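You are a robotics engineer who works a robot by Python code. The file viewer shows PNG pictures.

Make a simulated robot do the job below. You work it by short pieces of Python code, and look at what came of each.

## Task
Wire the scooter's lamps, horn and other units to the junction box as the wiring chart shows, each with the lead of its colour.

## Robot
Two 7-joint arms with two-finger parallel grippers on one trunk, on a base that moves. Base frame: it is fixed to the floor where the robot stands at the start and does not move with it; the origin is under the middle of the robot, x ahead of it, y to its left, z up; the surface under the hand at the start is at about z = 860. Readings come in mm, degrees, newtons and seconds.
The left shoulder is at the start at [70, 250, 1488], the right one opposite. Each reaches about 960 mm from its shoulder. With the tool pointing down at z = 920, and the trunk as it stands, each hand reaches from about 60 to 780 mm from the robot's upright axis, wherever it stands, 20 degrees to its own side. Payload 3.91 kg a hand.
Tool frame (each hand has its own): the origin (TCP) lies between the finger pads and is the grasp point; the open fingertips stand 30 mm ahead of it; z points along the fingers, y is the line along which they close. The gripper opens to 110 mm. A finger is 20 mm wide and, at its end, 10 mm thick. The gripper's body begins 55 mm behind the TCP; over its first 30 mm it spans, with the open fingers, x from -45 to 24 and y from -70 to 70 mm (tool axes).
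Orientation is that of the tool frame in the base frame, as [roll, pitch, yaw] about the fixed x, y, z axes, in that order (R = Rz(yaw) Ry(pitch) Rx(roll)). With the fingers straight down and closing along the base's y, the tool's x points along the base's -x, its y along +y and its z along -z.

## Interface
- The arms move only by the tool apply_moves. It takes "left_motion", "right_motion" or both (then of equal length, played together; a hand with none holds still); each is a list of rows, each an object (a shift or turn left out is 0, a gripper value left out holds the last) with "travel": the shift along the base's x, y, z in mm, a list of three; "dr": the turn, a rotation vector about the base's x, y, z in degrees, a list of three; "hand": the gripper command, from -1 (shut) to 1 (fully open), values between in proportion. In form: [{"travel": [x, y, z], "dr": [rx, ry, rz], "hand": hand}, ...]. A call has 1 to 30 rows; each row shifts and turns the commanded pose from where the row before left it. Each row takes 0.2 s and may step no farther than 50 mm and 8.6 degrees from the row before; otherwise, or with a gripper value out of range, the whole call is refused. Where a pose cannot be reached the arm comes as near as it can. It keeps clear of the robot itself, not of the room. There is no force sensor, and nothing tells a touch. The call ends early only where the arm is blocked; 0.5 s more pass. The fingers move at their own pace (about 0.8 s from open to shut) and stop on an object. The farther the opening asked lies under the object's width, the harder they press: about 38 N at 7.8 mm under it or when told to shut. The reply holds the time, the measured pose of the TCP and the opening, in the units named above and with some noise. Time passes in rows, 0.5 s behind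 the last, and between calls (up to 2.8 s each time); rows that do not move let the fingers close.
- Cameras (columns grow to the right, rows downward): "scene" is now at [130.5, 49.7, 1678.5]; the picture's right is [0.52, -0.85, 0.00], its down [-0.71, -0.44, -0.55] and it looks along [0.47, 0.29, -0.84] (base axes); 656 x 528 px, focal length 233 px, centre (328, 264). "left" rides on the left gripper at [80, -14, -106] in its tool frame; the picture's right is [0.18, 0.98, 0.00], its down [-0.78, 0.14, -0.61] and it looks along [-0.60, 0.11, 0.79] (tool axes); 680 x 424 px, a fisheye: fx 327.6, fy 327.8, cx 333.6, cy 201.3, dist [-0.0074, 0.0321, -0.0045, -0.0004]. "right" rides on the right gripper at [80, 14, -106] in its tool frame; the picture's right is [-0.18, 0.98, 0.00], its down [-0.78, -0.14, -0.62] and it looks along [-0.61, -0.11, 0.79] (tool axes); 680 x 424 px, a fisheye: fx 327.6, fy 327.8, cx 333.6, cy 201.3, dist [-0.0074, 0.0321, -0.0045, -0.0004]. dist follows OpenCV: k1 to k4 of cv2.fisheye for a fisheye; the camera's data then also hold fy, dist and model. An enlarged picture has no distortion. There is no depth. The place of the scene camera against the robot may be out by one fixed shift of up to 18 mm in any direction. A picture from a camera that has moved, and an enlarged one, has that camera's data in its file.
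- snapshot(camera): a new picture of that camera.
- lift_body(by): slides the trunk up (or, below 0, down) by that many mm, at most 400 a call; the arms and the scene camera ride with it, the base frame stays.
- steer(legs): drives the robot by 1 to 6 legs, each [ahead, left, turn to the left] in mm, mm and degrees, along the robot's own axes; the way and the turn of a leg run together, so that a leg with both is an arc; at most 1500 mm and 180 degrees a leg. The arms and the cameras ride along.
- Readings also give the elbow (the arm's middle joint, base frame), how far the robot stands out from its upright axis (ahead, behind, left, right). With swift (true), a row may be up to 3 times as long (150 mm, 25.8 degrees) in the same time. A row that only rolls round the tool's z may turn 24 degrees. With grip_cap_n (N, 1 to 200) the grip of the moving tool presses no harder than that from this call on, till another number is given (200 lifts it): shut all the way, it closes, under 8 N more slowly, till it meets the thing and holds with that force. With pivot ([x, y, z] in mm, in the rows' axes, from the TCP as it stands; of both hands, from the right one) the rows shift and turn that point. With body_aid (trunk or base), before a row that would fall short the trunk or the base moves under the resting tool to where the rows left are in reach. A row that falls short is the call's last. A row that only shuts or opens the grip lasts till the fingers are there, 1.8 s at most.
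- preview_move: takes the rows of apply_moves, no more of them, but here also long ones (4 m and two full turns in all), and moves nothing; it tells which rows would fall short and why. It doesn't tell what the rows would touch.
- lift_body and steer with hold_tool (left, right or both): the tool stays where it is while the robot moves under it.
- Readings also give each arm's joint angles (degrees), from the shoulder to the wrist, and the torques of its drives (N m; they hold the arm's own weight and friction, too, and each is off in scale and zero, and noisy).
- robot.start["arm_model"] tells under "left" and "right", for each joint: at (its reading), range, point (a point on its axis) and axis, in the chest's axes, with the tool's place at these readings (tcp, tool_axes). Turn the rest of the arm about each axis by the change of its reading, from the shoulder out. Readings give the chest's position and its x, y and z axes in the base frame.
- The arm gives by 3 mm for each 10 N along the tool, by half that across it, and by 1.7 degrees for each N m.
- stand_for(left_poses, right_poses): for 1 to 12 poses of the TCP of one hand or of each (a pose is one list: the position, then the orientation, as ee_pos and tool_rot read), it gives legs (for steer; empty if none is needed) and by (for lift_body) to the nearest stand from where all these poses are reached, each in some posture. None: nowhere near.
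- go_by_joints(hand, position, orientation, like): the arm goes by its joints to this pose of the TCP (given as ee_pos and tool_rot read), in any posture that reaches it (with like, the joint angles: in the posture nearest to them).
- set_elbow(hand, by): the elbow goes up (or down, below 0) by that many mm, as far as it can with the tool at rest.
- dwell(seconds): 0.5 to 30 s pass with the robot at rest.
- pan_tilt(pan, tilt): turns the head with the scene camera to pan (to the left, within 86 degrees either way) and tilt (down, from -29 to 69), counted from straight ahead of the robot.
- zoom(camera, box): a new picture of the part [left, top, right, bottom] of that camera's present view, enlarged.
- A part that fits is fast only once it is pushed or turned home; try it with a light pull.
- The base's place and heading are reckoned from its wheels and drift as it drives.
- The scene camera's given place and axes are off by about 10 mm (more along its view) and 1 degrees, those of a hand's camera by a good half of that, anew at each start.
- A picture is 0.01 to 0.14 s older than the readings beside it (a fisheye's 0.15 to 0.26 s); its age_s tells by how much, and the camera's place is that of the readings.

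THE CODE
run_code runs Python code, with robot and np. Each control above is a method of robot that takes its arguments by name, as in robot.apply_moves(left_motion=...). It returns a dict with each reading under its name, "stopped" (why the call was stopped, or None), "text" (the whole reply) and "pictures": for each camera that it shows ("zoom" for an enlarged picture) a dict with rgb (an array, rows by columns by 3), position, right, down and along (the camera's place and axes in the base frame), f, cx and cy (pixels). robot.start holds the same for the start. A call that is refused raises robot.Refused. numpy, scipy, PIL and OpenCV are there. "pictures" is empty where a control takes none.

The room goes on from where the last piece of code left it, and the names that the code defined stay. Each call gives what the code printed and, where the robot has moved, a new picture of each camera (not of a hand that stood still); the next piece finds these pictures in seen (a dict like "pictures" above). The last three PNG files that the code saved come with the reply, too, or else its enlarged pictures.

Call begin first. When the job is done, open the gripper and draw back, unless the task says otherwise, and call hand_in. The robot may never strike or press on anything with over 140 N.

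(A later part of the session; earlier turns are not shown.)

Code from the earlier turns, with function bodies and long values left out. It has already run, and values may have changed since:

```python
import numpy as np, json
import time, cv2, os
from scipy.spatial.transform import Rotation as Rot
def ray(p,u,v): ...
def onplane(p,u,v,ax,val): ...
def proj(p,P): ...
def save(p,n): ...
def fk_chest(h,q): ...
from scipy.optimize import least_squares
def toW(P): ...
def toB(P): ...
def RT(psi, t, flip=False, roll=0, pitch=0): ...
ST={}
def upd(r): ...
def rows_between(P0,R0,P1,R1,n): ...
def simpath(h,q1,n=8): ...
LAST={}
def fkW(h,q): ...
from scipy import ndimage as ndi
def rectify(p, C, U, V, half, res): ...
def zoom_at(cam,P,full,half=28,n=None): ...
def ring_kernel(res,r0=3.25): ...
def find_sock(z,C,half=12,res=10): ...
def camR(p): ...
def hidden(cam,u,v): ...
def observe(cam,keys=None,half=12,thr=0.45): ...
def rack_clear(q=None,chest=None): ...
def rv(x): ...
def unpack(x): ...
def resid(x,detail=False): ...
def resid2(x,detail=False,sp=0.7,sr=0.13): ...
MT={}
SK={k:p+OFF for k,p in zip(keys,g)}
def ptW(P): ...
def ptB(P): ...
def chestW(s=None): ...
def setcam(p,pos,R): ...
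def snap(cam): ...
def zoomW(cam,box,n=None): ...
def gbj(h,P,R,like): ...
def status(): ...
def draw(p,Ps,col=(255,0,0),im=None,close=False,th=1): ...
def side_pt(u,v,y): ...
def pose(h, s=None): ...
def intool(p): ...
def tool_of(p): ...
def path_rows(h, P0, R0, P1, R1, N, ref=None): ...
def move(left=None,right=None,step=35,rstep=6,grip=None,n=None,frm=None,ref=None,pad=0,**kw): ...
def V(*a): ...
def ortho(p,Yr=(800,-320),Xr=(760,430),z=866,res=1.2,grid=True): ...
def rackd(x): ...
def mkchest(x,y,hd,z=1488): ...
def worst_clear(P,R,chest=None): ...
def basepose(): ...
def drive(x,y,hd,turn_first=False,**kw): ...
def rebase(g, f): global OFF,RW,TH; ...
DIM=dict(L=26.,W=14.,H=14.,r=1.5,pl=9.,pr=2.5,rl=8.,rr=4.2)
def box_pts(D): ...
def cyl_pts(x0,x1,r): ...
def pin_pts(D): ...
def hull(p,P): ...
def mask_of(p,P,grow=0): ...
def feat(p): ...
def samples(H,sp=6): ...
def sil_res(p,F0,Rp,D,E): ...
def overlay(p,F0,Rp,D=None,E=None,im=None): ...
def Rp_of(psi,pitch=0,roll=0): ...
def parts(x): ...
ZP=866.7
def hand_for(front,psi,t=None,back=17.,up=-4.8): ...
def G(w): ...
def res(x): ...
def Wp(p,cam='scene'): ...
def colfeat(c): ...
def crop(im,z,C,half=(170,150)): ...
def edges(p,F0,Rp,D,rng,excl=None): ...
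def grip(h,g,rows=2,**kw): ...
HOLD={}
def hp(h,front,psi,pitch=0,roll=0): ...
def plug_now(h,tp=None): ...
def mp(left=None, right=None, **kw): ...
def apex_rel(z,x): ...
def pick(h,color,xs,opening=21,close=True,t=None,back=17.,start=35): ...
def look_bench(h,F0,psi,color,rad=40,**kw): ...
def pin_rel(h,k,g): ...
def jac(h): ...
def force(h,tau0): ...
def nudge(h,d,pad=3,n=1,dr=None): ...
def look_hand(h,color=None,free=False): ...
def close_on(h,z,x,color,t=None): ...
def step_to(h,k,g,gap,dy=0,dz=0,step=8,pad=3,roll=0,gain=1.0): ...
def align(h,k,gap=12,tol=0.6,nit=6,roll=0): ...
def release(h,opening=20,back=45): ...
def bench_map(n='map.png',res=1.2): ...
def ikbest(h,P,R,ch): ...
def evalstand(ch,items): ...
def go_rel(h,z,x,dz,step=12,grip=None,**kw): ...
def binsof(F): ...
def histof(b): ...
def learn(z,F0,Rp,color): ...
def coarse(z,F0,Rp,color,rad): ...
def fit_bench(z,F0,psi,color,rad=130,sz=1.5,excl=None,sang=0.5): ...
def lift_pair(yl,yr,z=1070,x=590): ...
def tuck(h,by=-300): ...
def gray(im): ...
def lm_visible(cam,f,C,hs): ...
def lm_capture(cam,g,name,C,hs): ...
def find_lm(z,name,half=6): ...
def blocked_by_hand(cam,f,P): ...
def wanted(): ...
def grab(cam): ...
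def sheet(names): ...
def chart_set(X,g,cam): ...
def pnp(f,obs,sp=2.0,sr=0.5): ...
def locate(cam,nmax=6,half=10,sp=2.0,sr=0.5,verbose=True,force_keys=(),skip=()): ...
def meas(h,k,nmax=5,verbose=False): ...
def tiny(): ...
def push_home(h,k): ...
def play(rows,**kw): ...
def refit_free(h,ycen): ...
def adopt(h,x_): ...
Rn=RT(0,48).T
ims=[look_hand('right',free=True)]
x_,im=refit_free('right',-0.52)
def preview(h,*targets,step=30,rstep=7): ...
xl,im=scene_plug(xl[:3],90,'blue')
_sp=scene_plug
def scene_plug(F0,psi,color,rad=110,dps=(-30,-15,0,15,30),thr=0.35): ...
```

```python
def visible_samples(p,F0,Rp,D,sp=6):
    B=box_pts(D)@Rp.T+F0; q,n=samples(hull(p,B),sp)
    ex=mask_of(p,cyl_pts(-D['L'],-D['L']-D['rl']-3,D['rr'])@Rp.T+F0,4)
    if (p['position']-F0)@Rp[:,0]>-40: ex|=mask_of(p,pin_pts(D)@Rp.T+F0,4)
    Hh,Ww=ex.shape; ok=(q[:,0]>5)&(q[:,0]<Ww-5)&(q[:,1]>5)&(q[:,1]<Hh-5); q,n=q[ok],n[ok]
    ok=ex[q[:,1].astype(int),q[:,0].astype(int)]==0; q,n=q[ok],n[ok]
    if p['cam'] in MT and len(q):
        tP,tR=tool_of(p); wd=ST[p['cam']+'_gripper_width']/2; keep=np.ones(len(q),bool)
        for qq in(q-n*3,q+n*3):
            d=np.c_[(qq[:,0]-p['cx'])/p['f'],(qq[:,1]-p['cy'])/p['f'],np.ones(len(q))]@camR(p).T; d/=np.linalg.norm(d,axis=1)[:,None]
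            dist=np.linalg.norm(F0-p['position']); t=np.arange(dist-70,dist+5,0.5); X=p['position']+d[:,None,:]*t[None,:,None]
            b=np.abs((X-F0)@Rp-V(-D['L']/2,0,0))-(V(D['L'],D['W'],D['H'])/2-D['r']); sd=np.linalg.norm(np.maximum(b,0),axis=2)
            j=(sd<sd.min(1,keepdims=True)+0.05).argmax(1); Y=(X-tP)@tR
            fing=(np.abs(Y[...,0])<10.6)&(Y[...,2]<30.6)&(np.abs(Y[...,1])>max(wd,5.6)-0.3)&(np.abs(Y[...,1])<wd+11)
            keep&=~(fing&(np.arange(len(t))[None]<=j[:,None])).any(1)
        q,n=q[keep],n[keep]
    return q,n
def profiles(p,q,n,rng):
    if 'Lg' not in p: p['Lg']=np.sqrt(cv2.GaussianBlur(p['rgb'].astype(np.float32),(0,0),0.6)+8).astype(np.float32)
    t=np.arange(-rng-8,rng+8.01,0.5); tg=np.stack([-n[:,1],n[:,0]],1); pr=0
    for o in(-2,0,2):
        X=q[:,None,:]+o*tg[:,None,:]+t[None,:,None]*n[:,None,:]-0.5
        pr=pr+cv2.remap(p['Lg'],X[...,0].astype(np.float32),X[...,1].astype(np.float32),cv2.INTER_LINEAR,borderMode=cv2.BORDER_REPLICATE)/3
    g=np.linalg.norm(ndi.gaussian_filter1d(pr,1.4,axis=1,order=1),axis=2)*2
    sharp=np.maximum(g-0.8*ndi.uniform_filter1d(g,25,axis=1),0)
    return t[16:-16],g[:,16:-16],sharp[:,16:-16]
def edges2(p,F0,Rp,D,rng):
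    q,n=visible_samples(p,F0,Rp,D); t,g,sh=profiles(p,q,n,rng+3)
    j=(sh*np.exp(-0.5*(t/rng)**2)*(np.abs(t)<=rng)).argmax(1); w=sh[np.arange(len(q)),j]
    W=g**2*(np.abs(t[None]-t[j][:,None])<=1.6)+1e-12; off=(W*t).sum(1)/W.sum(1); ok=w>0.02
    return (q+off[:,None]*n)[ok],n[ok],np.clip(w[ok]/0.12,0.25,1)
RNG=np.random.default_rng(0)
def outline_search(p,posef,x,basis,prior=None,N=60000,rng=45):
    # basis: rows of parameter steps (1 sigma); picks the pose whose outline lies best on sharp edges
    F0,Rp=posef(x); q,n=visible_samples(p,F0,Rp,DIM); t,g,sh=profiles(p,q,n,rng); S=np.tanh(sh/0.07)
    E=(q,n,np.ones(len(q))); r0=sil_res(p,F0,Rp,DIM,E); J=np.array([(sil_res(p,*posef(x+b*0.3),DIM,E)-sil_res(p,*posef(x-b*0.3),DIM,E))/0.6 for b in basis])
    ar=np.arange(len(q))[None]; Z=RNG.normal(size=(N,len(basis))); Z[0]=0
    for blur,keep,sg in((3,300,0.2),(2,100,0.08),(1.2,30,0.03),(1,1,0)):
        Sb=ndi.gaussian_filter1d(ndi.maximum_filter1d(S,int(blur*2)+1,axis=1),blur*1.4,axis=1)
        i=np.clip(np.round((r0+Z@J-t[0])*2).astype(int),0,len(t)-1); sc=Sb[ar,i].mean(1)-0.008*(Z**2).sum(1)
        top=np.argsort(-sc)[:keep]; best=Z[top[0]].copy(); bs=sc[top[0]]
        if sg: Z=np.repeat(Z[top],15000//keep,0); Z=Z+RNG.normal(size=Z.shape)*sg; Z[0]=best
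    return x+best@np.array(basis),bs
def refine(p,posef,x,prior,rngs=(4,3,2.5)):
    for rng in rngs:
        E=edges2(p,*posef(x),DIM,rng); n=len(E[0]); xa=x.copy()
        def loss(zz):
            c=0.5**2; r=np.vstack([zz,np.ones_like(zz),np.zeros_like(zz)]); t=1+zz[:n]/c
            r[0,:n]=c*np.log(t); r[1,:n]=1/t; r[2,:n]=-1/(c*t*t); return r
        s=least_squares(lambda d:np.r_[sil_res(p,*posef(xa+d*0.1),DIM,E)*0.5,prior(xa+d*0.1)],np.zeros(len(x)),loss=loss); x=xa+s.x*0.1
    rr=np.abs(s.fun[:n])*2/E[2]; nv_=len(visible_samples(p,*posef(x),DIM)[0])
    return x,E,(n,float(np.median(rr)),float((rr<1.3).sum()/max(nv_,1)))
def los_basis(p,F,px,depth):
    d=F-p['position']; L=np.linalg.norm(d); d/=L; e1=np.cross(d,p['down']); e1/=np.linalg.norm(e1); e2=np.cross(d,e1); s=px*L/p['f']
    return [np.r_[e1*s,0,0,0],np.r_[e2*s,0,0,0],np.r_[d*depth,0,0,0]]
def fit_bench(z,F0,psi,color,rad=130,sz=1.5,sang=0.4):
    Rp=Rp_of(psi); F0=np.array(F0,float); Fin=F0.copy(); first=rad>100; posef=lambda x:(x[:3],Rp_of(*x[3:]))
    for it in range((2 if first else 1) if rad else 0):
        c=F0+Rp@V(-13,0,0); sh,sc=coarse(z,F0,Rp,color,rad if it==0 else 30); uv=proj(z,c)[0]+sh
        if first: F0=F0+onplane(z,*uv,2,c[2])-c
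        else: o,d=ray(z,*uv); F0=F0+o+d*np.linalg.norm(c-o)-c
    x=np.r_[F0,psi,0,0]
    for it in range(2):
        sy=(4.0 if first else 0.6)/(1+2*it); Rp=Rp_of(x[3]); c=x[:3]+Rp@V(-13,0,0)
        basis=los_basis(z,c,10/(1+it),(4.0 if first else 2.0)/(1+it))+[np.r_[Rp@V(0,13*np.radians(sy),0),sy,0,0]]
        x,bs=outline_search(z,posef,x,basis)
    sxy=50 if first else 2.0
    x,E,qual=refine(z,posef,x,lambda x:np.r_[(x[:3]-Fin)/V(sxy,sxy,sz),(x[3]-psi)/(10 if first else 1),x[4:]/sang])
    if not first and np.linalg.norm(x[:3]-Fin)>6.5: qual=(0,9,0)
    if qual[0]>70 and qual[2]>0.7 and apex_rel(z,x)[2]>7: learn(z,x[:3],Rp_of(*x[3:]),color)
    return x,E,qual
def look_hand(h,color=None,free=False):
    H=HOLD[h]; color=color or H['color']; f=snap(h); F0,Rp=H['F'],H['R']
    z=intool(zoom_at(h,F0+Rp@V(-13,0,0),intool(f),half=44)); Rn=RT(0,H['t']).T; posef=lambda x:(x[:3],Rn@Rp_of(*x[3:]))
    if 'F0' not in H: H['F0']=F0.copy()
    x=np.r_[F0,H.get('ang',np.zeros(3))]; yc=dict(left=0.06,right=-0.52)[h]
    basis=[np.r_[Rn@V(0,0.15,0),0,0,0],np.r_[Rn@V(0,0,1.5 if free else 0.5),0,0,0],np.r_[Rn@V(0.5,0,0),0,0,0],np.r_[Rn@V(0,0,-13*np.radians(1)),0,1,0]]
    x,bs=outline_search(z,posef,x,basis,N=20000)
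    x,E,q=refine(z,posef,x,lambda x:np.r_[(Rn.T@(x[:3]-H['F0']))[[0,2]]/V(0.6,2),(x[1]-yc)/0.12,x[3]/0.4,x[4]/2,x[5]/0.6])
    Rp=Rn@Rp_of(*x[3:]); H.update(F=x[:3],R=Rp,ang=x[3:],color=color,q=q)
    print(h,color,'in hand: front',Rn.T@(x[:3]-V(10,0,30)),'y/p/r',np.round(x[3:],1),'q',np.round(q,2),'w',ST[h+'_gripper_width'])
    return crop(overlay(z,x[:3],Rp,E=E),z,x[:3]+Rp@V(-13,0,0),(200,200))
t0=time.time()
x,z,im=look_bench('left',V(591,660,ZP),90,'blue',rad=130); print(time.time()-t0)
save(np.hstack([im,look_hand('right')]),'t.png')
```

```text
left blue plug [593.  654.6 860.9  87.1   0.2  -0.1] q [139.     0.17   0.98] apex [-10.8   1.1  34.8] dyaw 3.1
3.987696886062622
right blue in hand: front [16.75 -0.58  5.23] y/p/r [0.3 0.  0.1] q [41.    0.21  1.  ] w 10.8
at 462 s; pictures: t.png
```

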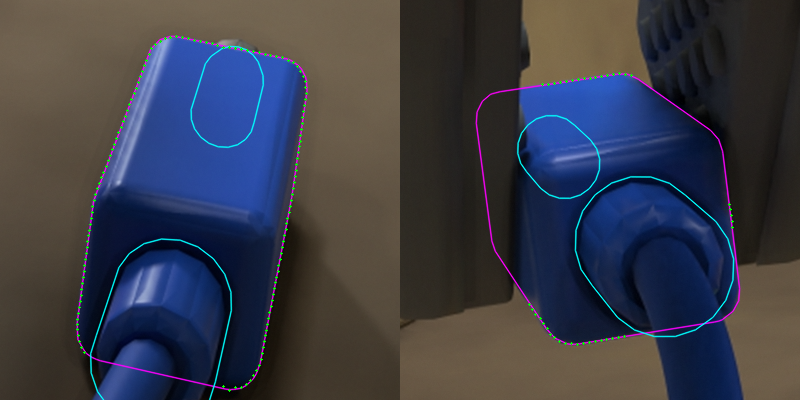

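```python
def fit_bench(z,F0,psi,color,rad=130,sz=4.0,sang=0.4):
    Rp=Rp_of(psi); F0=np.array(F0,float); Fin=F0.copy(); first=rad>100; posef=lambda x:(x[:3],Rp_of(*x[3:]))
    for it in range((2 if first else 1) if rad else 0):
        c=F0+Rp@V(-13,0,0); sh,sc=coarse(z,F0,Rp,color,rad if it==0 else 30); uv=proj(z,c)[0]+sh
        if first: F0=F0+onplane(z,*uv,2,c[2])-c
        else: o,d=ray(z,*uv); F0=F0+o+d*np.linalg.norm(c-o)-c
    x=np.r_[F0,psi,0,0]
    for it in range(2):
        sy=(4.0 if first else 0.6)/(1+2*it); Rp=Rp_of(x[3]); c=x[:3]+Rp@V(-13,0,0)
        basis=los_basis(z,c,10/(1+it),(5.0 if first else 2.0)/(1+it))+[np.r_[Rp@V(0,13*np.radians(sy),0),sy,0,0]]
        x,bs=outline_search(z,posef,x,basis)
    sxy=50 if first else 2.5
    x,E,qual=refine(z,posef,x,lambda x:np.r_[(x[:3]-Fin)/V(sxy,sxy,sz),(x[3]-psi)/(10 if first else 1),x[4:]/sang])
    if not first and np.linalg.norm(x[:3]-Fin)>9: qual=(0,9,0)
    if qual[0]>70 and qual[2]>0.7 and apex_rel(z,x)[2]>7: learn(z,x[:3],Rp_of(*x[3:]),color)
    return x,E,qual
def pick(h,color,xs,opening=20,close=True,t=None,back=17.7,start=35):
    ims=[]; kw=dict(t=t,back=back)
    try:
        P,R=hand_for(V(xs[0],xs[1],ZP+start),xs[3],**kw); move(**{h:(P,R)},step=25,grip={h:G(opening)},pad=3)
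        x,z,im=look_bench(h,V(xs[0],xs[1],ZP),xs[3],color,rad=130); ims.append(im)
        for i,dz in enumerate((15,4,0,0,0,0,0)):
            q=LAST['qual']
            if q[0]<35 or q[2]<0.6 or abs(x[2]-ZP)>9: ims.append(im); raise RuntimeError('poor fit')
            a=apex_rel(z,x)
            if dz==0 and -5.4<a[2]<-3.7 and abs(a[1])<1.0 and abs(a[0]+back)<1.0: break
            if dz<14 and a[2]>5 and abs(a[1])>2.2: go_rel(h,z,x,a[2]+4.8,**kw); x,z,im=look_bench(h,x[:3],x[3],color,rad=60)
            go_rel(h,z,x,dz,step=10 if dz else 3,**kw)
            x,z,im=look_bench(h,x[:3],x[3],color,rad=95 if dz else 45)
        ims.append(im); LAST['pick']=(z,x); a=apex_rel(z,x)
        if not(-5.9<a[2]<-3.3 and abs(a[1])<1.6 and LAST['qual'][2]>0.6): raise RuntimeError('not centred')
        if close: ims.append(close_on(h,z,x,color,t))
    finally:
        if ims: save(np.hstack(ims),'t.png')
pick('left','blue',V(593,655,ZP,87))
```

```text
left blue plug [592.  657.1 866.7  87.2   0.2  -0.1] q [127.     0.23   0.98] apex [-18.   -0.2  30.2] dyaw -0.7
left blue plug [592.9 657.2 866.4  87.1   0.3  -0.1] q [125.     0.31   0.92] apex [-18.3  -0.5   9.8] dyaw 0.0
left blue plug [593.8 656.9 867.5  86.8   0.   -0.1] q [125.     0.37   0.98] apex [-17.4  -0.4  -1. ] dyaw 0.1
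left blue plug [593.4 657.7 867.   86.8   0.1  -0.1] q [125.     0.28   0.92] apex [-18.    0.4  -4.8] dyaw 0.2
left blue in hand: front [17.13  0.09  5.36] y/p/r [-0.  -0.  -0.4] q [70.    0.25  0.87] w 10.8
at 467 s; pictures: scene, left, t.png
```

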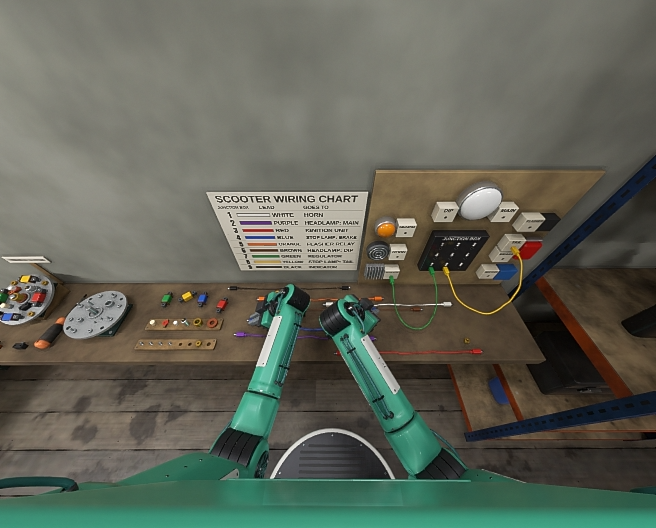

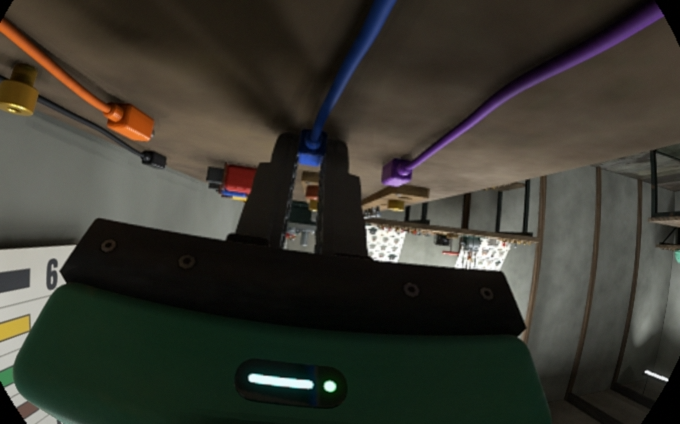

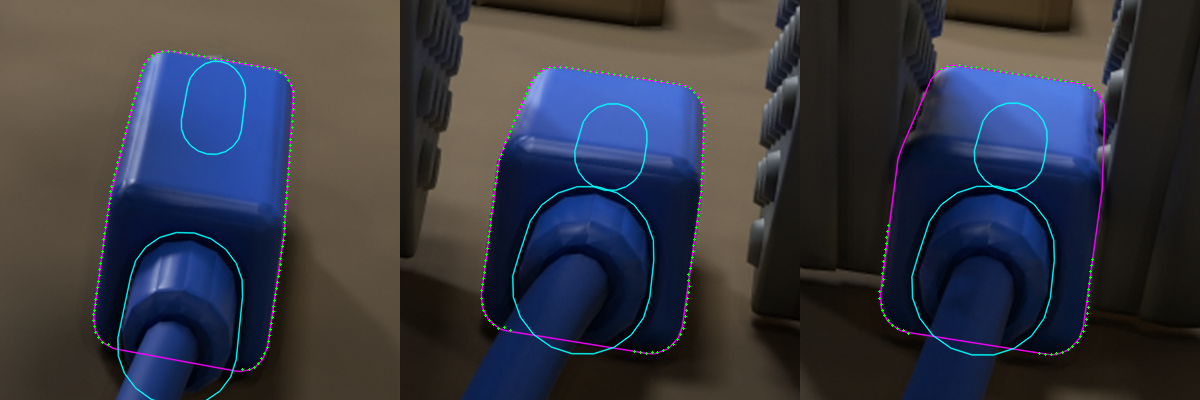

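```python
tiny()
def plug_stand(x=25,y=327,hd=-30,zc=1458):
    p,h0=basepose(); drive(x,y,h0,hold_tool='both'); drive(x,y,hd,hold_tool='both')
    dz=zc-chestW()[0][2]
    if abs(dz)>8: upd(robot.lift_body(by=float(dz),hold_tool='both'))
    upd(robot.dwell(seconds=0.5))
lift_pair(400,170,z=1100)
mp(left=((590,310,1120),0),right=((590,90,1120),0),step=25)
plug_stand(); status()
g,f,obs=locate('right',half=16,sp=10,sr=1.5); rebase(g,f)
mp(left=((610,60,1130),0),right=((595,-150,1140),0),step=25)
mp(left=(SK['j4']+V(-45,0,0),0),step=15,pad=3); status()
save(np.hstack([look_hand('left'),look_hand('right')]),'t.png')
```

```text
base (array([ 30.49, 330.99]), np.float64(-0.329664133592928)) None
base (array([ 26.18, 324.5 ]), np.float64(-30.229664133592927)) None
left P [ 557.7  310.9 1140.8] rpy [179.5  47.9 179.6] w 10.8 q [  0.  18. -24. 133. -23. -98.  50.] el [ 288.  600. 1077.]
right P [ 559.1   92.4 1142.2] rpy [-179.3   48.5 -179.6] w 10.8 q [ 23.   1. -42. 105.   3. -74.  17.] el [ 108.   -6. 1092.]
chest [  27.  324. 1458.] t 484.7 stopped None rack 305
right pnp ['ind', 'j4', 'regR', 'j3', 'flash', 'brake'] d [ 2.54  3.96  0.28 -0.03  0.1   0.32] res [0.04 0.02 0.11 0.06 0.03 0.03] failed []
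rebase: yaw 0.32 shift [2.54 3.96 0.28]
left P [ 637.7   46.9 1070.3] rpy [179.1  47.9 179.4] w 10.8 q [ 26.  -5. -34.  83. -32. -85.  61.] el [ 351.  375. 1107.]
right P [ 562.4 -152.1 1161.5] rpy [180.   47.9 179.9] w 10.8 q [ 31.  19. -25.  97.  32. -68.  -0.] el [  85. -132. 1141.]
chest [  27.  323. 1458.] t 489.5 stopped None rack 121
left blue in hand: front [16.97  0.06  5.33] y/p/r [ 0.1  0.  -0.5] q [70.    0.34  1.  ] w 10.8
right blue in hand: front [16.72 -0.52  5.08] y/p/r [ 0.4  0.2 -0.1] q [41.    0.23  1.02] w 10.8
at 490 s; pictures: scene, right, left, t.png
```

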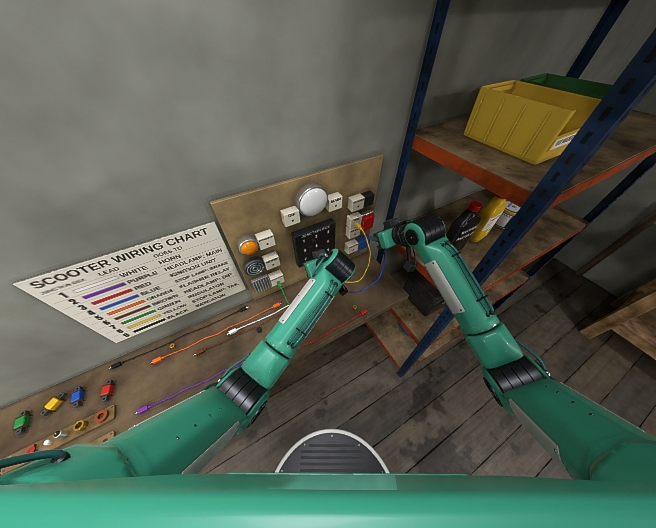

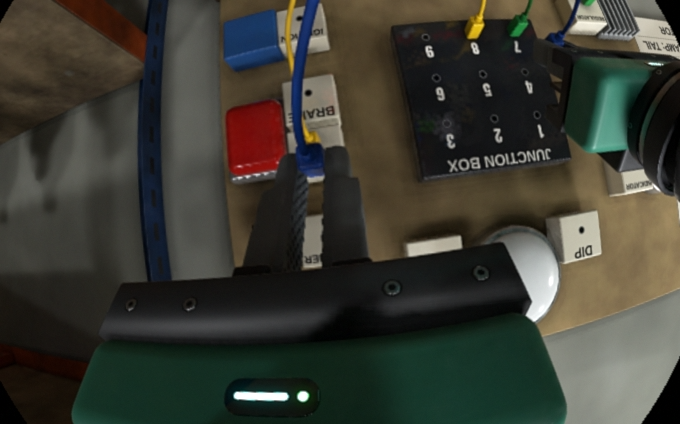

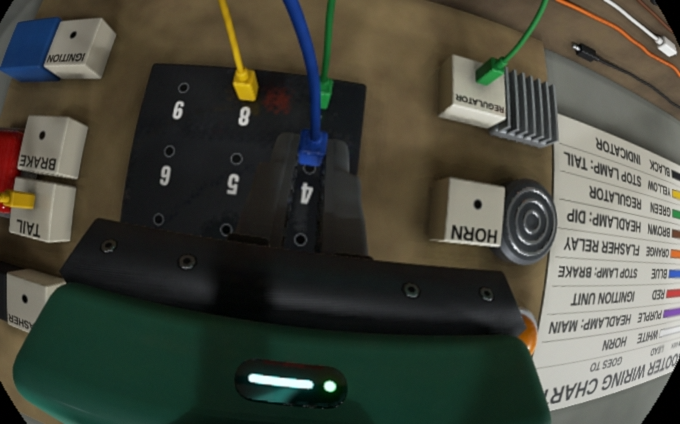

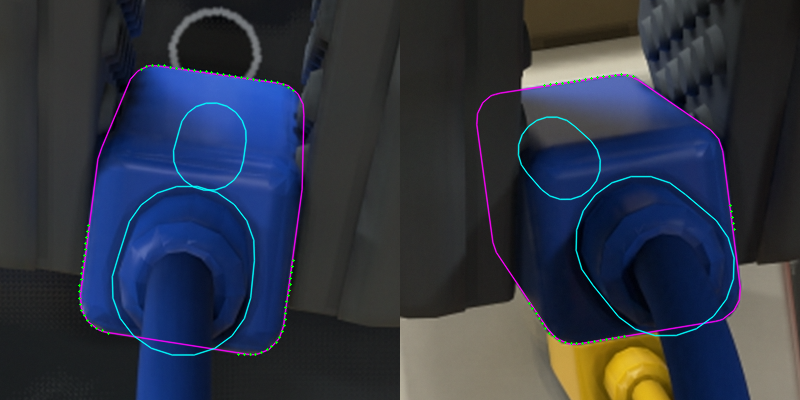

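```python
tiny()
align('left','j4'); push_home('left','j4'); release('left')
move(left=(V(600,170,1150),RT(-20,48))); move(left=(V(570,170,1150),RT(-65,45)),grip={'left':G(100)},pad=3)
def rack_clear(q=None,chest=None):   # the part of the right arm that the elbow's swing moves
    c,C=chest or chestW();P,R,pts,_=fk_chest('right',ST['right_joint angles'] if q is None else q)
    S_,E,Wr=[C@x+c for x in(pts[1],pts[3],pts[5])]; s=np.linspace(0,1,12)[:,None]
    return min((rackd(S_+(E-S_)*s)-72).min(),(rackd(E+(Wr-E)*s*0.7)-55).min())
def hand_clear(P,R):
    pts_=np.array([[0,0,-185],[0,65,-60],[0,-65,-60],[0,65,-100],[0,-65,-100],[90,22,-125]],float)@R.T+P
    return (rackd(pts_)-V(58,22,22,22,22,22)).min()
for fr,ro in [((600,-185,1100),10),((630,-185,1045),25),((690,-175,1045),25),((715,-170,1045),25)]:
    P,R=hp('right',fr,0,0,ro); print(fr,ro,'hand %.0f worst %.0f'%(hand_clear(P,R),worst_clear(P,R)))
evalstand(chestW(),[('right',SK['brake'],0,25),('right',(630,-185,1045),0,25),('right',SK['ign'],0,25)])
status(); zl=zoomW('left',[150,20,450,240]); save(zl['rgb'][::-1,::-1],'t.png')
```

```text
left j4 front [-44.87  -1.35   0.86] tip [-1.34  0.83] rpy [0.2 0.2 0.1] j5 horn brake j3 j9 e0.01
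left j4 front [-12.15   0.88   0.15] tip [0.9  0.15] rpy [ 0.1 -0.   0.1] j2 horn j9 ignL regR e0.16
left j4 front [-11.93   0.04  -0.27] tip [ 0.06 -0.27] rpy [ 0.1 -0.   0.1] j2 horn j9 ignL regR e0.16
left j4 front [-6.54 -0.06 -0.08] tip [-0.04 -0.1 ] rpy [0.1 0.1 0.1] j2 horn j9 regR j5 e0.16
   cmd -5.5 force [ 2.6 -0.7  0.4]
left j4 front [-3.64 -0.07 -0.07] tip [-0.04 -0.14] rpy [0.2 0.5 0.2] j5 horn j9 regR j6 e0.15
   cmd 0.5 force [ 9.8 -2.3  0.4]
left j4 front [ 0.81 -0.03 -0.11] tip [-0.01 -0.18] rpy [0.1 0.4 0.1] j5 horn j9 regR j6 e0.16
   cmd 4.5 force [ 9.1 -0.4  0.2]
left j4 front [ 0.82 -0.05 -0.11] tip [-0.03 -0.19] rpy [0.2 0.5 0.1] j5 horn j9 regR j6 e0.14
   cmd 7.0 force [14.  -1.9  0.3]
left j4 front [ 0.78 -0.02 -0.14] tip [-0.   -0.12] rpy [ 0.  -0.1  0.1] j5 horn j9 regR j6 e0.17
   pull test: moved -0.04 force [-3.   1.1 -0. ]
(600, -185, 1100) 10 hand 60 worst 28
(630, -185, 1045) 25 hand 42 worst 22
(690, -175, 1045) 25 hand 52 worst 47
(715, -170, 1045) 25 hand 57 worst 53
   right [ 715. -170. 1045.] 0 [25] err 0 margin 43 worst 51 [ 57.  20. -64.  49.  94. -35. -14.]
   right [ 630 -185 1045] 0 [25] err 0 margin 54 worst 21 [ 47.  31. -55.  69.  82. -38.  -5.]
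   right [ 715. -170.  955.] 0 [25] err 0 margin 27 worst 51 [ 54.  10. -62.  29. 109. -34. -39.]
left P [ 570.   171.7 1150.4] rpy [-179.6   44.7  115.4] w 100.3 q [ 18.  29. -30. 121.  32. -73.   9.] el [ 412.  611. 1128.]
right P [ 563.2 -149.  1161.6] rpy [-179.8   47.9  179.9] w 10.8 q [ 31.  19. -25.  97.  32. -68.  -0.] el [  83. -133. 1140.]
chest [  30.  325. 1457.] t 505.6 stopped None rack 144
at 506 s; pictures: scene, left, t.png
```

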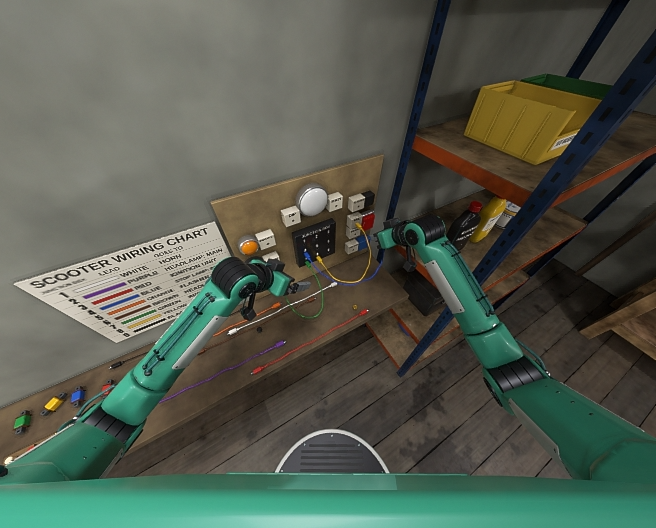

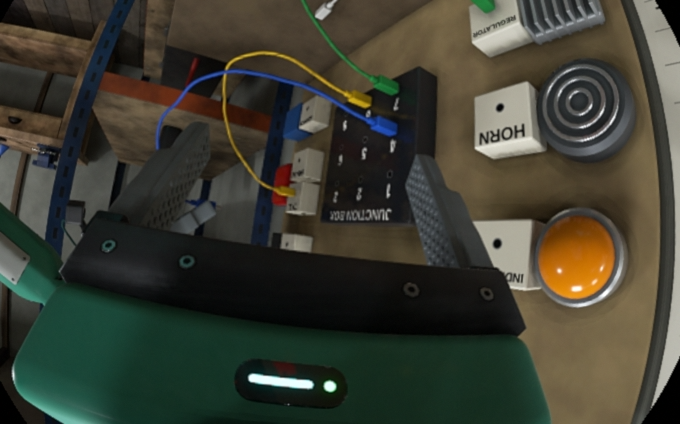

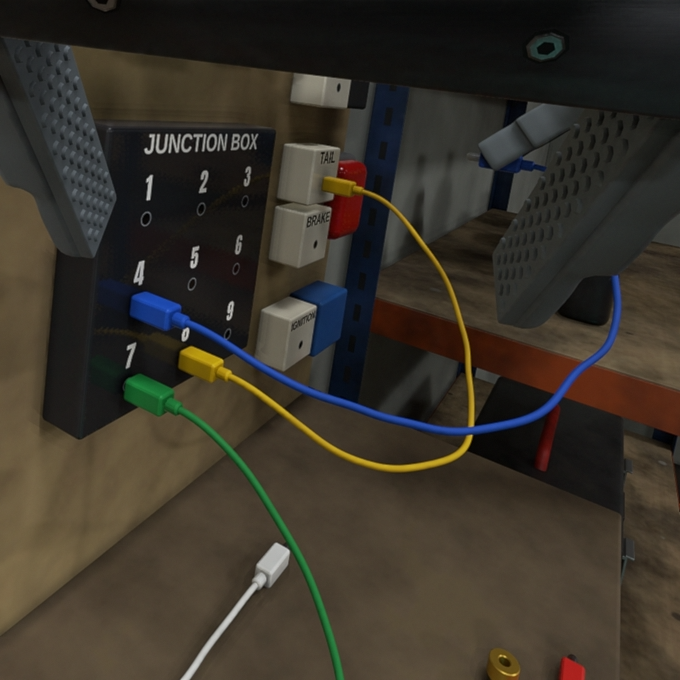

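```python
tiny()
mp(right=((580,-188,1100),0,0,12),step=20)
mp(right=((600,-190,1046),0,0,25),step=15)
mp(right=((665,-188,1045),0,0,25),step=15)
mp(right=((685,-174,1045),0,0,25),step=10,pad=3); status()
zl=zoomW('left',[190,110,350,250]); im=look_hand('right'); meas('right','brake')
save(np.hstack([cv2.resize(zl['rgb'][::-1,::-1],(600,600)),cv2.resize(im,(600,600))]),'t.png')
```

```text
left P [ 570.2  171.9 1150.4] rpy [-179.6   44.7  115.4] w 100.3 q [ 18.  29. -30. 121.  32. -73.   9.] el [ 412.  611. 1128.]
right P [ 651.1 -183.9 1065.1] rpy [145.1  42.4 154.4] w 10.8 q [ 40.  10. -20.  59.  57. -55. -17.] el [ 161. -110. 1166.]
chest [  30.  325. 1458.] t 512.3 stopped None rack 91
right blue in hand: front [16.99 -0.55  5.08] y/p/r [0.  0.2 0.1] q [41.    0.35  0.83] w 10.8
right brake front [-29.85  -5.11  -0.09] tip [-5.17 -0.1 ] rpy [25.1  0.1 -0.4] j3 ign j9 j1 j5 e0.01
at 512 s; pictures: scene, right, t.png
```

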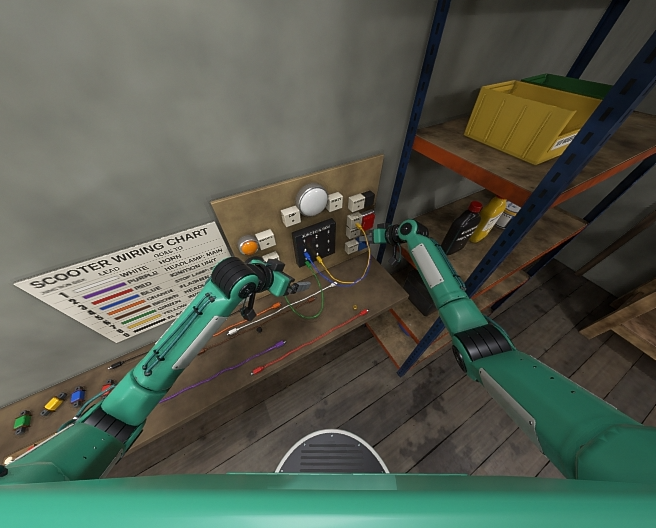

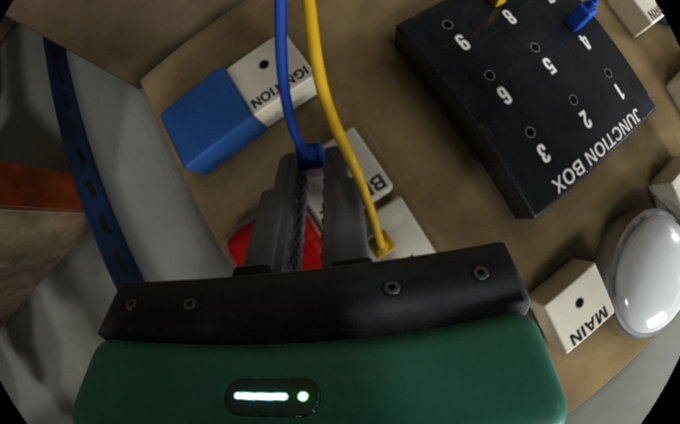

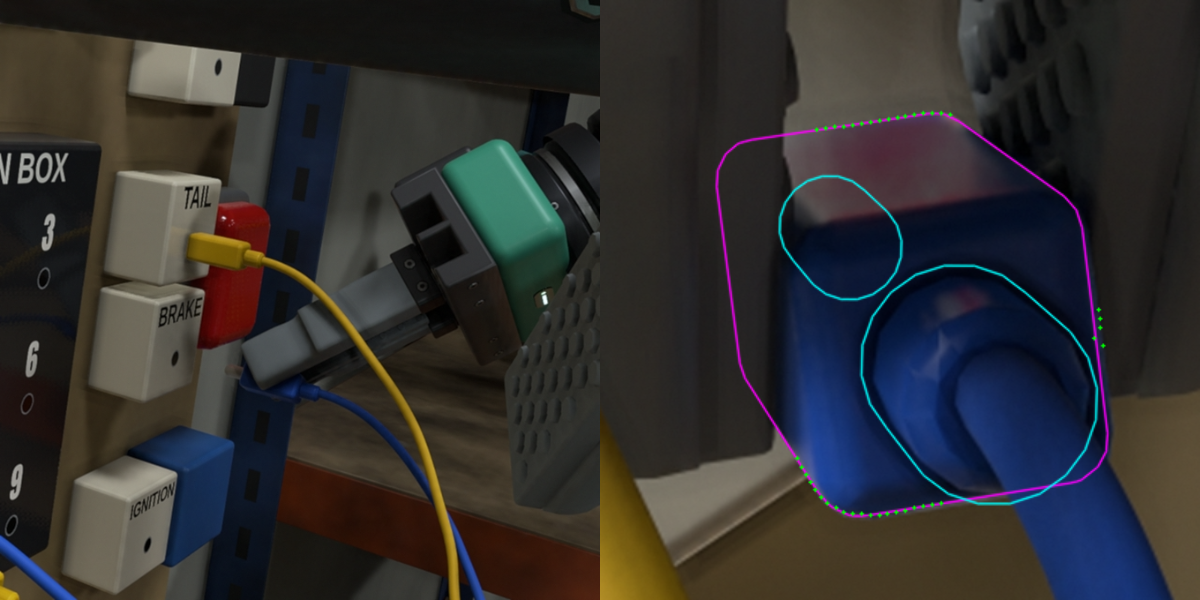

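```python
tiny()
align('right','brake',roll=25); push_home('right','brake')
grip('right',G(18),rows=2); P,R=pose('right')
move(right=(P-R[:,2]*22+V(-8,0,0),R),step=10,pad=1); P,R=pose('right')
move(right=(P+V(-60,-8,12),R),step=15,pad=3)
zl=zoomW('left',[190,90,370,250]); save(zl['rgb'][::-1,::-1],'t.png'); status()
```

```text
right brake front [-29.85  -5.11  -0.09] tip [-5.17 -0.1 ] rpy [25.1  0.1 -0.4] j3 ign j9 j1 j5 e0.01
right brake front [-12.29   0.42   0.28] tip [0.44 0.25] rpy [25.2  0.2  0.2] j3 ign j9 j1 j5 e0.03
right brake front [-5.72 -0.08 -0.35] tip [-0.04 -0.4 ] rpy [25.3  0.3  0.3] j3 ign main j1 e0.01
   cmd -5.5 force [ 2.5 -1.   1.8]
right brake front [-2.58 -0.07 -0.38] tip [-0.   -0.46] rpy [25.3  0.5  0.4] j3 ign main j1 e0.01
   cmd 0.5 force [ 8.6 -2.2  0.8]
right brake front [ 1.06 -0.04 -0.35] tip [ 0.02 -0.44] rpy [25.2  0.6  0.4] j3 ign main j1 e0.02
   cmd 4.5 force [11.  -2.3  1.4]
right brake front [ 1.07 -0.04 -0.35] tip [ 0.04 -0.45] rpy [25.3  0.7  0.5] j3 ign main j1 e0.02
   cmd 7.0 force [16.9 -3.5  0.6]
right brake front [ 1.09 -0.02 -0.41] tip [ 0.   -0.42] rpy [25.2  0.1  0.1] j3 ign main j1 e0.02
   pull test: moved 0.02 force [-2.9 -0.6  1.6]
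left P [ 571.1  169.  1148.2] rpy [-179.5   44.8  115.4] w 100.3 q [ 18.  29. -30. 121.  32. -73.   9.] el [ 408.  611. 1126.]
right P [ 599.9 -194.  1090.3] rpy [145.   42.2 154.9] w 18.0 q [ 34.  15. -18.  72.  58. -61. -12.] el [ 110. -128. 1146.]
chest [  30.  324. 1459.] t 523.7 stopped None rack 77
at 524 s; pictures: scene, right, t.png
```

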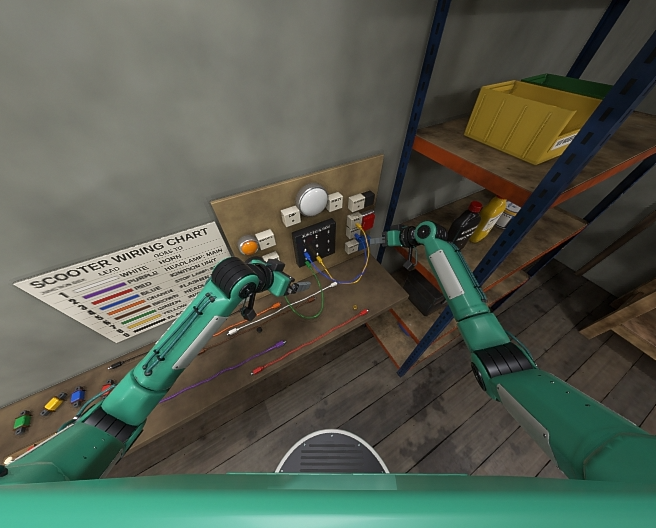

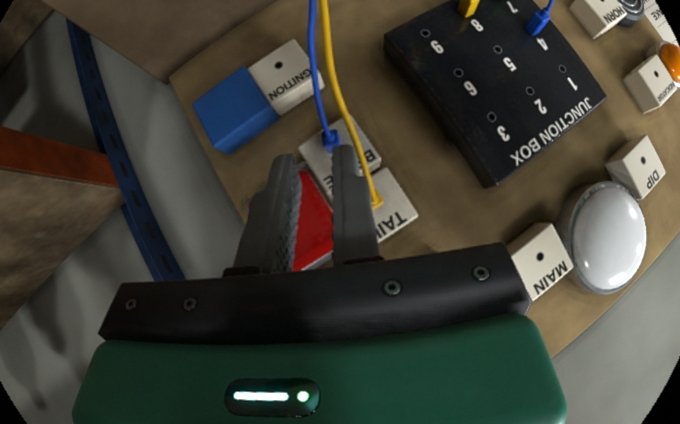

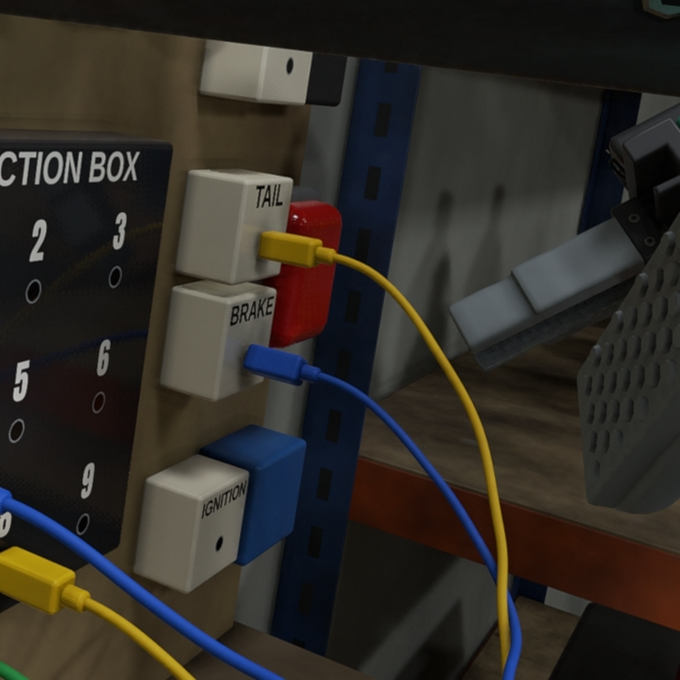

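```python
tiny()
def pick_stand(x,y,zc=1390):
    p,h0=basepose()
    if abs(h0)>2: drive(p[0],p[1],0,hold_tool='both')
    drive(x,y,0)
    dz=zc-chestW()[0][2]
    if abs(dz)>8: upd(robot.lift_body(by=float(dz),hold_tool='both'))
    upd(robot.dwell(seconds=0.5))
P,R=pose('right'); move(right=(V(540,-150,1190),RT(-5,48)),left=(V(560,330,1170),RT(-10,48)),grip={'left':G(20)})
move(right=(V(530,90,1170),RT(-5,48)),left=(V(540,480,1170),RT(0,48)))
pick_stand(65,330)
move(left=(V(520,860,1180),RT(15,48)))
g,f,obs=locate('right',half=16,sp=10,sr=1.5); rebase(g,f); status(); bench_map('t.png')
def evalt(h,front,psi,t,ch=None):
    P,R=hand_for(V(*front),psi,t); _,mg,e,q=ikbest(h,P,R,ch or chestW()); print(h,front,psi,t,'err %.0f margin %.0f'%(e,-mg),np.round(q),'wrist',np.round(P-R[:,2]*185),'worst %.0f'%worst_clear(P,R,ch))
evalt('right',(655,397,ZP),90,25); evalt('right',(655,715,ZP),90,25)
```

```text
Traceback (most recent call last):
  File "code83", line 11, in <module>
    move(right=(V(530,90,1170),RT(-5,48)),left=(V(540,480,1170),RT(0,48)))
    ~~~~^^^^^^^^^^^^^^^^^^^^^^^^^^^^^^^^^^^^^^^^^^^^^^^^^^^^^^^^^^^^^^^^^^
  File "code31", line 33, in move
    return play(rows,**kw)
  File "code70", line 16, in play
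    if short: raise RuntimeError('SHORT '+' | '.join(short))
              ^^^^^^^^^^^^^^^^^^^^^^^^^^^^^^^^^^^^^^^^^^^^^^
RuntimeError: SHORT left hand out of reach, approached as far as the arm can: row 4 (row 4: joint 4 at its end (1 is at the shoulder); short by 12.0 mm and 1.0 degrees)
at 529 s; pictures: scene, right, left, t.png
```

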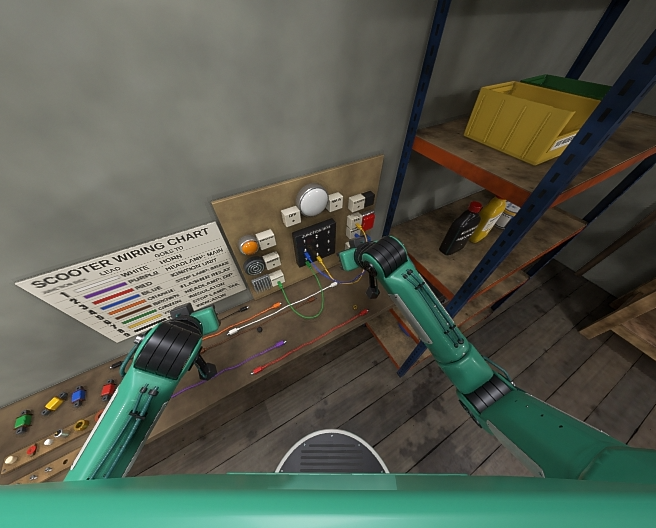

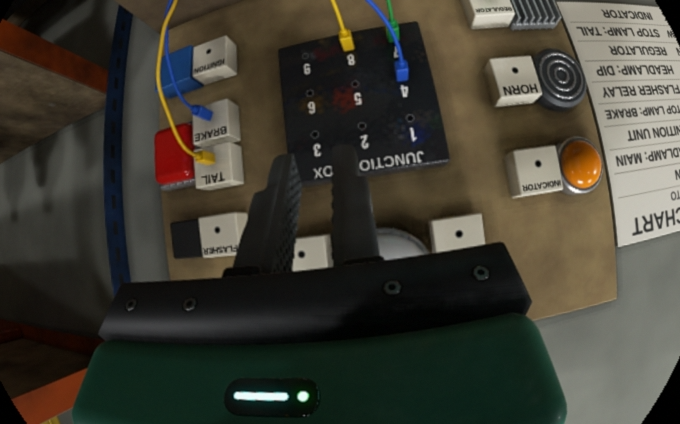

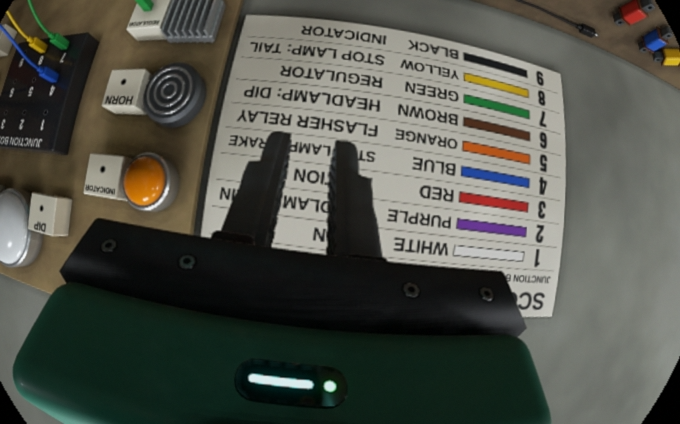

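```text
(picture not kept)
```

```python
tiny()
move(right=(V(560,90,1160),RT(-5,48)),left=(V(590,380,1140),RT(0,48)))
pick_stand(65,330)
move(left=(V(570,880,1150),RT(15,48)))
g,f,obs=locate('right',half=16,sp=10,sr=1.5); rebase(g,f); status(); bench_map('t.png')
def evalt(h,front,psi,t,ch=None):
    P,R=hand_for(V(*front),psi,t); _,mg,e,q=ikbest(h,P,R,ch or chestW()); print(h,front,psi,t,'err %.0f margin %.0f'%(e,-mg),np.round(q),'wrist',np.round(P-R[:,2]*185),'worst %.0f'%worst_clear(P,R,ch))
evalt('right',(655,397,ZP),90,25); evalt('right',(655,715,ZP),90,25)
```

```text
base (array([ 23.61, 328.86]), np.float64(0.3915758174606161)) None
base (array([ 67.27, 329.02]), np.float64(0.49157581746061574)) None
right pnp ['ind', 'j1', 'j9', 'horn', 'flash', 'j3'] d [-2.2  -4.64 -0.88  0.    0.05 -0.38] res [0.02 0.   0.01 0.02 0.01 0.03] failed []
rebase: yaw -0.38 shift [-2.2  -4.64 -0.88]
left P [ 574.   876.6 1149.4] rpy [-179.6   47.9 -165.4] w 19.6 q [ -6.  40.  26. 120.  35. -76.  14.] el [ 115.  839. 1091.]
right P [ 601.2   89.  1160.8] rpy [179.7  48.1 174.8] w 18.0 q [ 15.  23. -18. 133.   5. -96.  32.] el [ 253.  -71. 1035.]
chest [  68.  328. 1391.] t 542.9 stopped None rack 201
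right (655, 397, 866.7) 90 25 err 0 margin 36 [ 55.  13. -86.  70.  75. -54. -37.] wrist [ 655.  298. 1061.] worst 272
right (655, 715, 866.7) 90 25 err 80 margin 3 [ 56. -20. -90.  40.  73. -46. -31.] wrist [ 655.  616. 1061.] worst 367
at 543 s; pictures: scene, right, left, t.png
```

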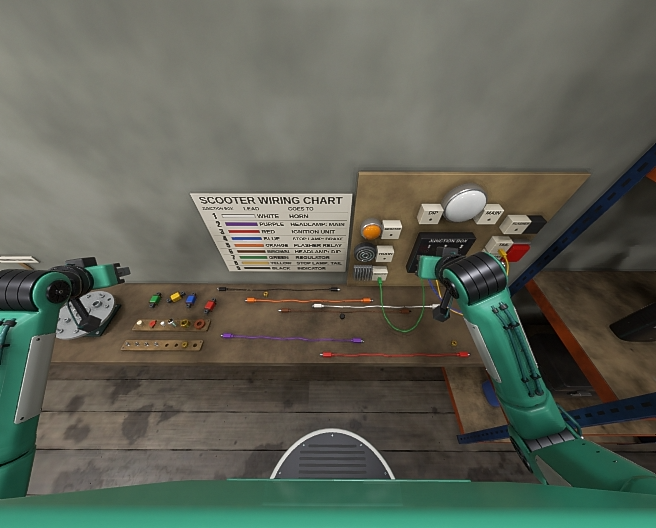

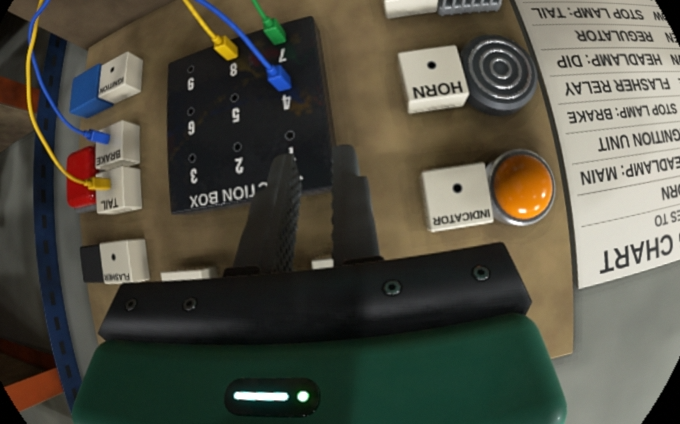

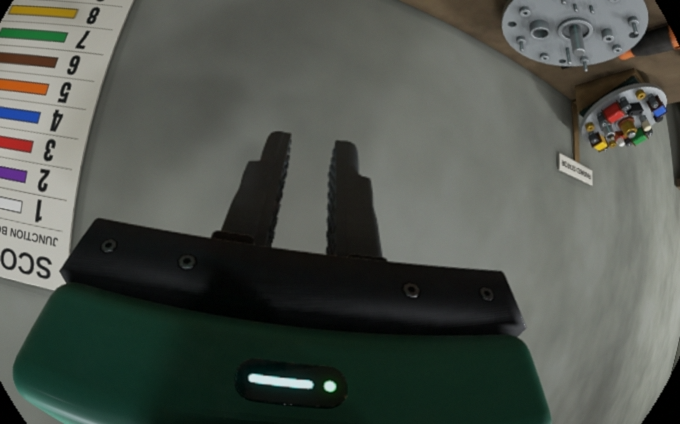

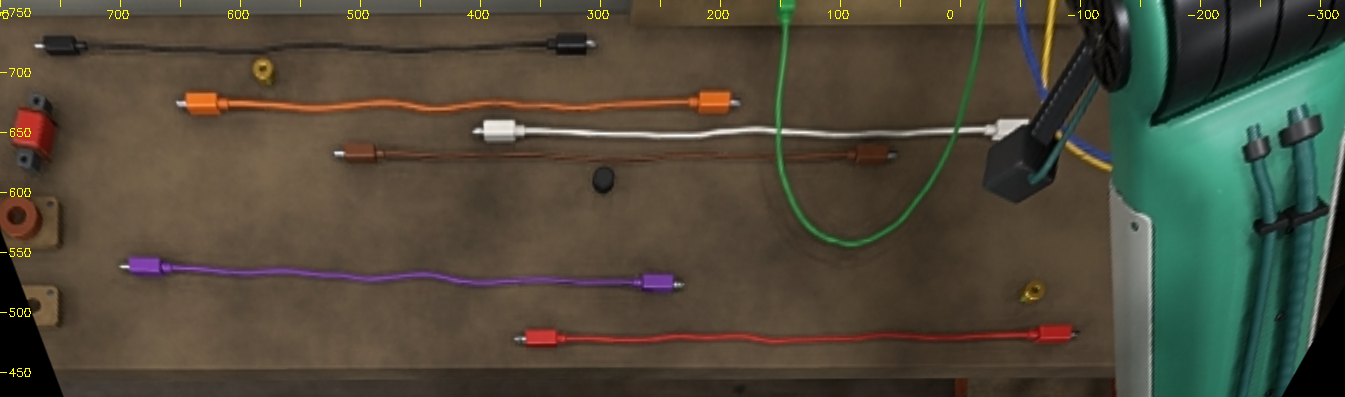

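```python
tiny()
drive(90,470,0); evalt('right',(655,397,ZP),90,15); evalt('right',(655,715,ZP),90,15)
move(right=(V(580,130,1160),RT(-5,48)),pad=3)
xs,im=scene_plug((655,397,ZP),90,'white')
move(right=hand_for(V(610,400,ZP+220),45,30),rstep=7)
move(right=hand_for(V(xs[0],xs[1]+25,ZP+90),90,15),rstep=7); status()
pick('right','white',xs,opening=18,t=15,back=15)
```

```text
base (array([ 90.98, 471.56]), np.float64(0.01655410931945056)) None
right (655, 397, 866.7) 90 15 err 0 margin 52 [ 58.  29. -91.  84.  72. -58. -34.] wrist [ 655.  334. 1072.] worst 313
right (655, 715, 866.7) 90 15 err 0 margin 7 [ 56. -16. -87.  43.  66. -62. -31.] wrist [ 655.  652. 1072.] worst 500
scene white [654.8 394.8 866.7  90. ] score 0.84
left P [ 597.6 1018.8 1150.2] rpy [-179.7   48.1 -165.4] w 19.6 q [ -6.  40.  26. 120.  35. -76.  14.] el [ 146.  982. 1089.]
right P [655.2 406.3 983.4] rpy [179.8  14.8 -89.9] w 18.0 q [ 37.  20. -48.  93.  50. -92. -41.] el [ 397.  100. 1090.]
chest [  93.  471. 1391.] t 550.9 stopped None rack 372
right white plug [656.3 395.6 868.5  90.2   0.    0.1] q [148.     0.16   1.  ] apex [-16.2   0.4  28.1] dyaw -0.7
right white plug [656.  395.4 868.8  90.2   0.    0.1] q [162.     0.14   1.  ] apex [-13.7   0.1  10.1] dyaw 0.4
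right white plug [656.7 395.5 868.5  90.2  -0.1  -0. ] q [167.     0.13   1.  ] apex [-15.3   0.5  -0.3] dyaw -0.1
right white plug [656.5 395.1 867.9  90.3   0.    0.1] q [156.     0.28   1.  ] apex [-15.3   0.   -1.6] dyaw -0.2
right white plug [655.8 395.5 869.7  90.2   0.1   0.1] q [158.     0.19   0.99] apex [-15.2  -0.   -2.2] dyaw 0.0
right white plug [655.5 394.5 869.5  90.3   0.    0. ] q [156.     0.26   1.  ] apex [-15.   -0.2  -2.5] dyaw -0.0
right white plug [655.6 394.5 869.4  90.2   0.1   0.1] q [161.     0.23   1.  ] apex [-15.1   0.   -2.6] dyaw 0.1
right white plug [655.6 394.5 869.4  90.2   0.1   0.1] q [154.     0.23   1.  ] apex [-15.1  -0.2  -2.8] dyaw 0.1
Traceback (most recent call last):
  File "code85", line 8, in <module>
    pick('right','white',xs,opening=18,t=15,back=15)
    ~~~~^^^^^^^^^^^^^^^^^^^^^^^^^^^^^^^^^^^^^^^^^^^^
  File "code78", line 32, in pick
    if not(-5.9<a[2]<-3.3 and abs(a[1])<1.6 and LAST['qual'][2]>0.6): raise RuntimeError('not centred')
                                                                      ^^^^^^^^^^^^^^^^^^^^^^^^^^^^^^^^^
RuntimeError: not centred
at 559 s; pictures: scene, right, left, t.png
```

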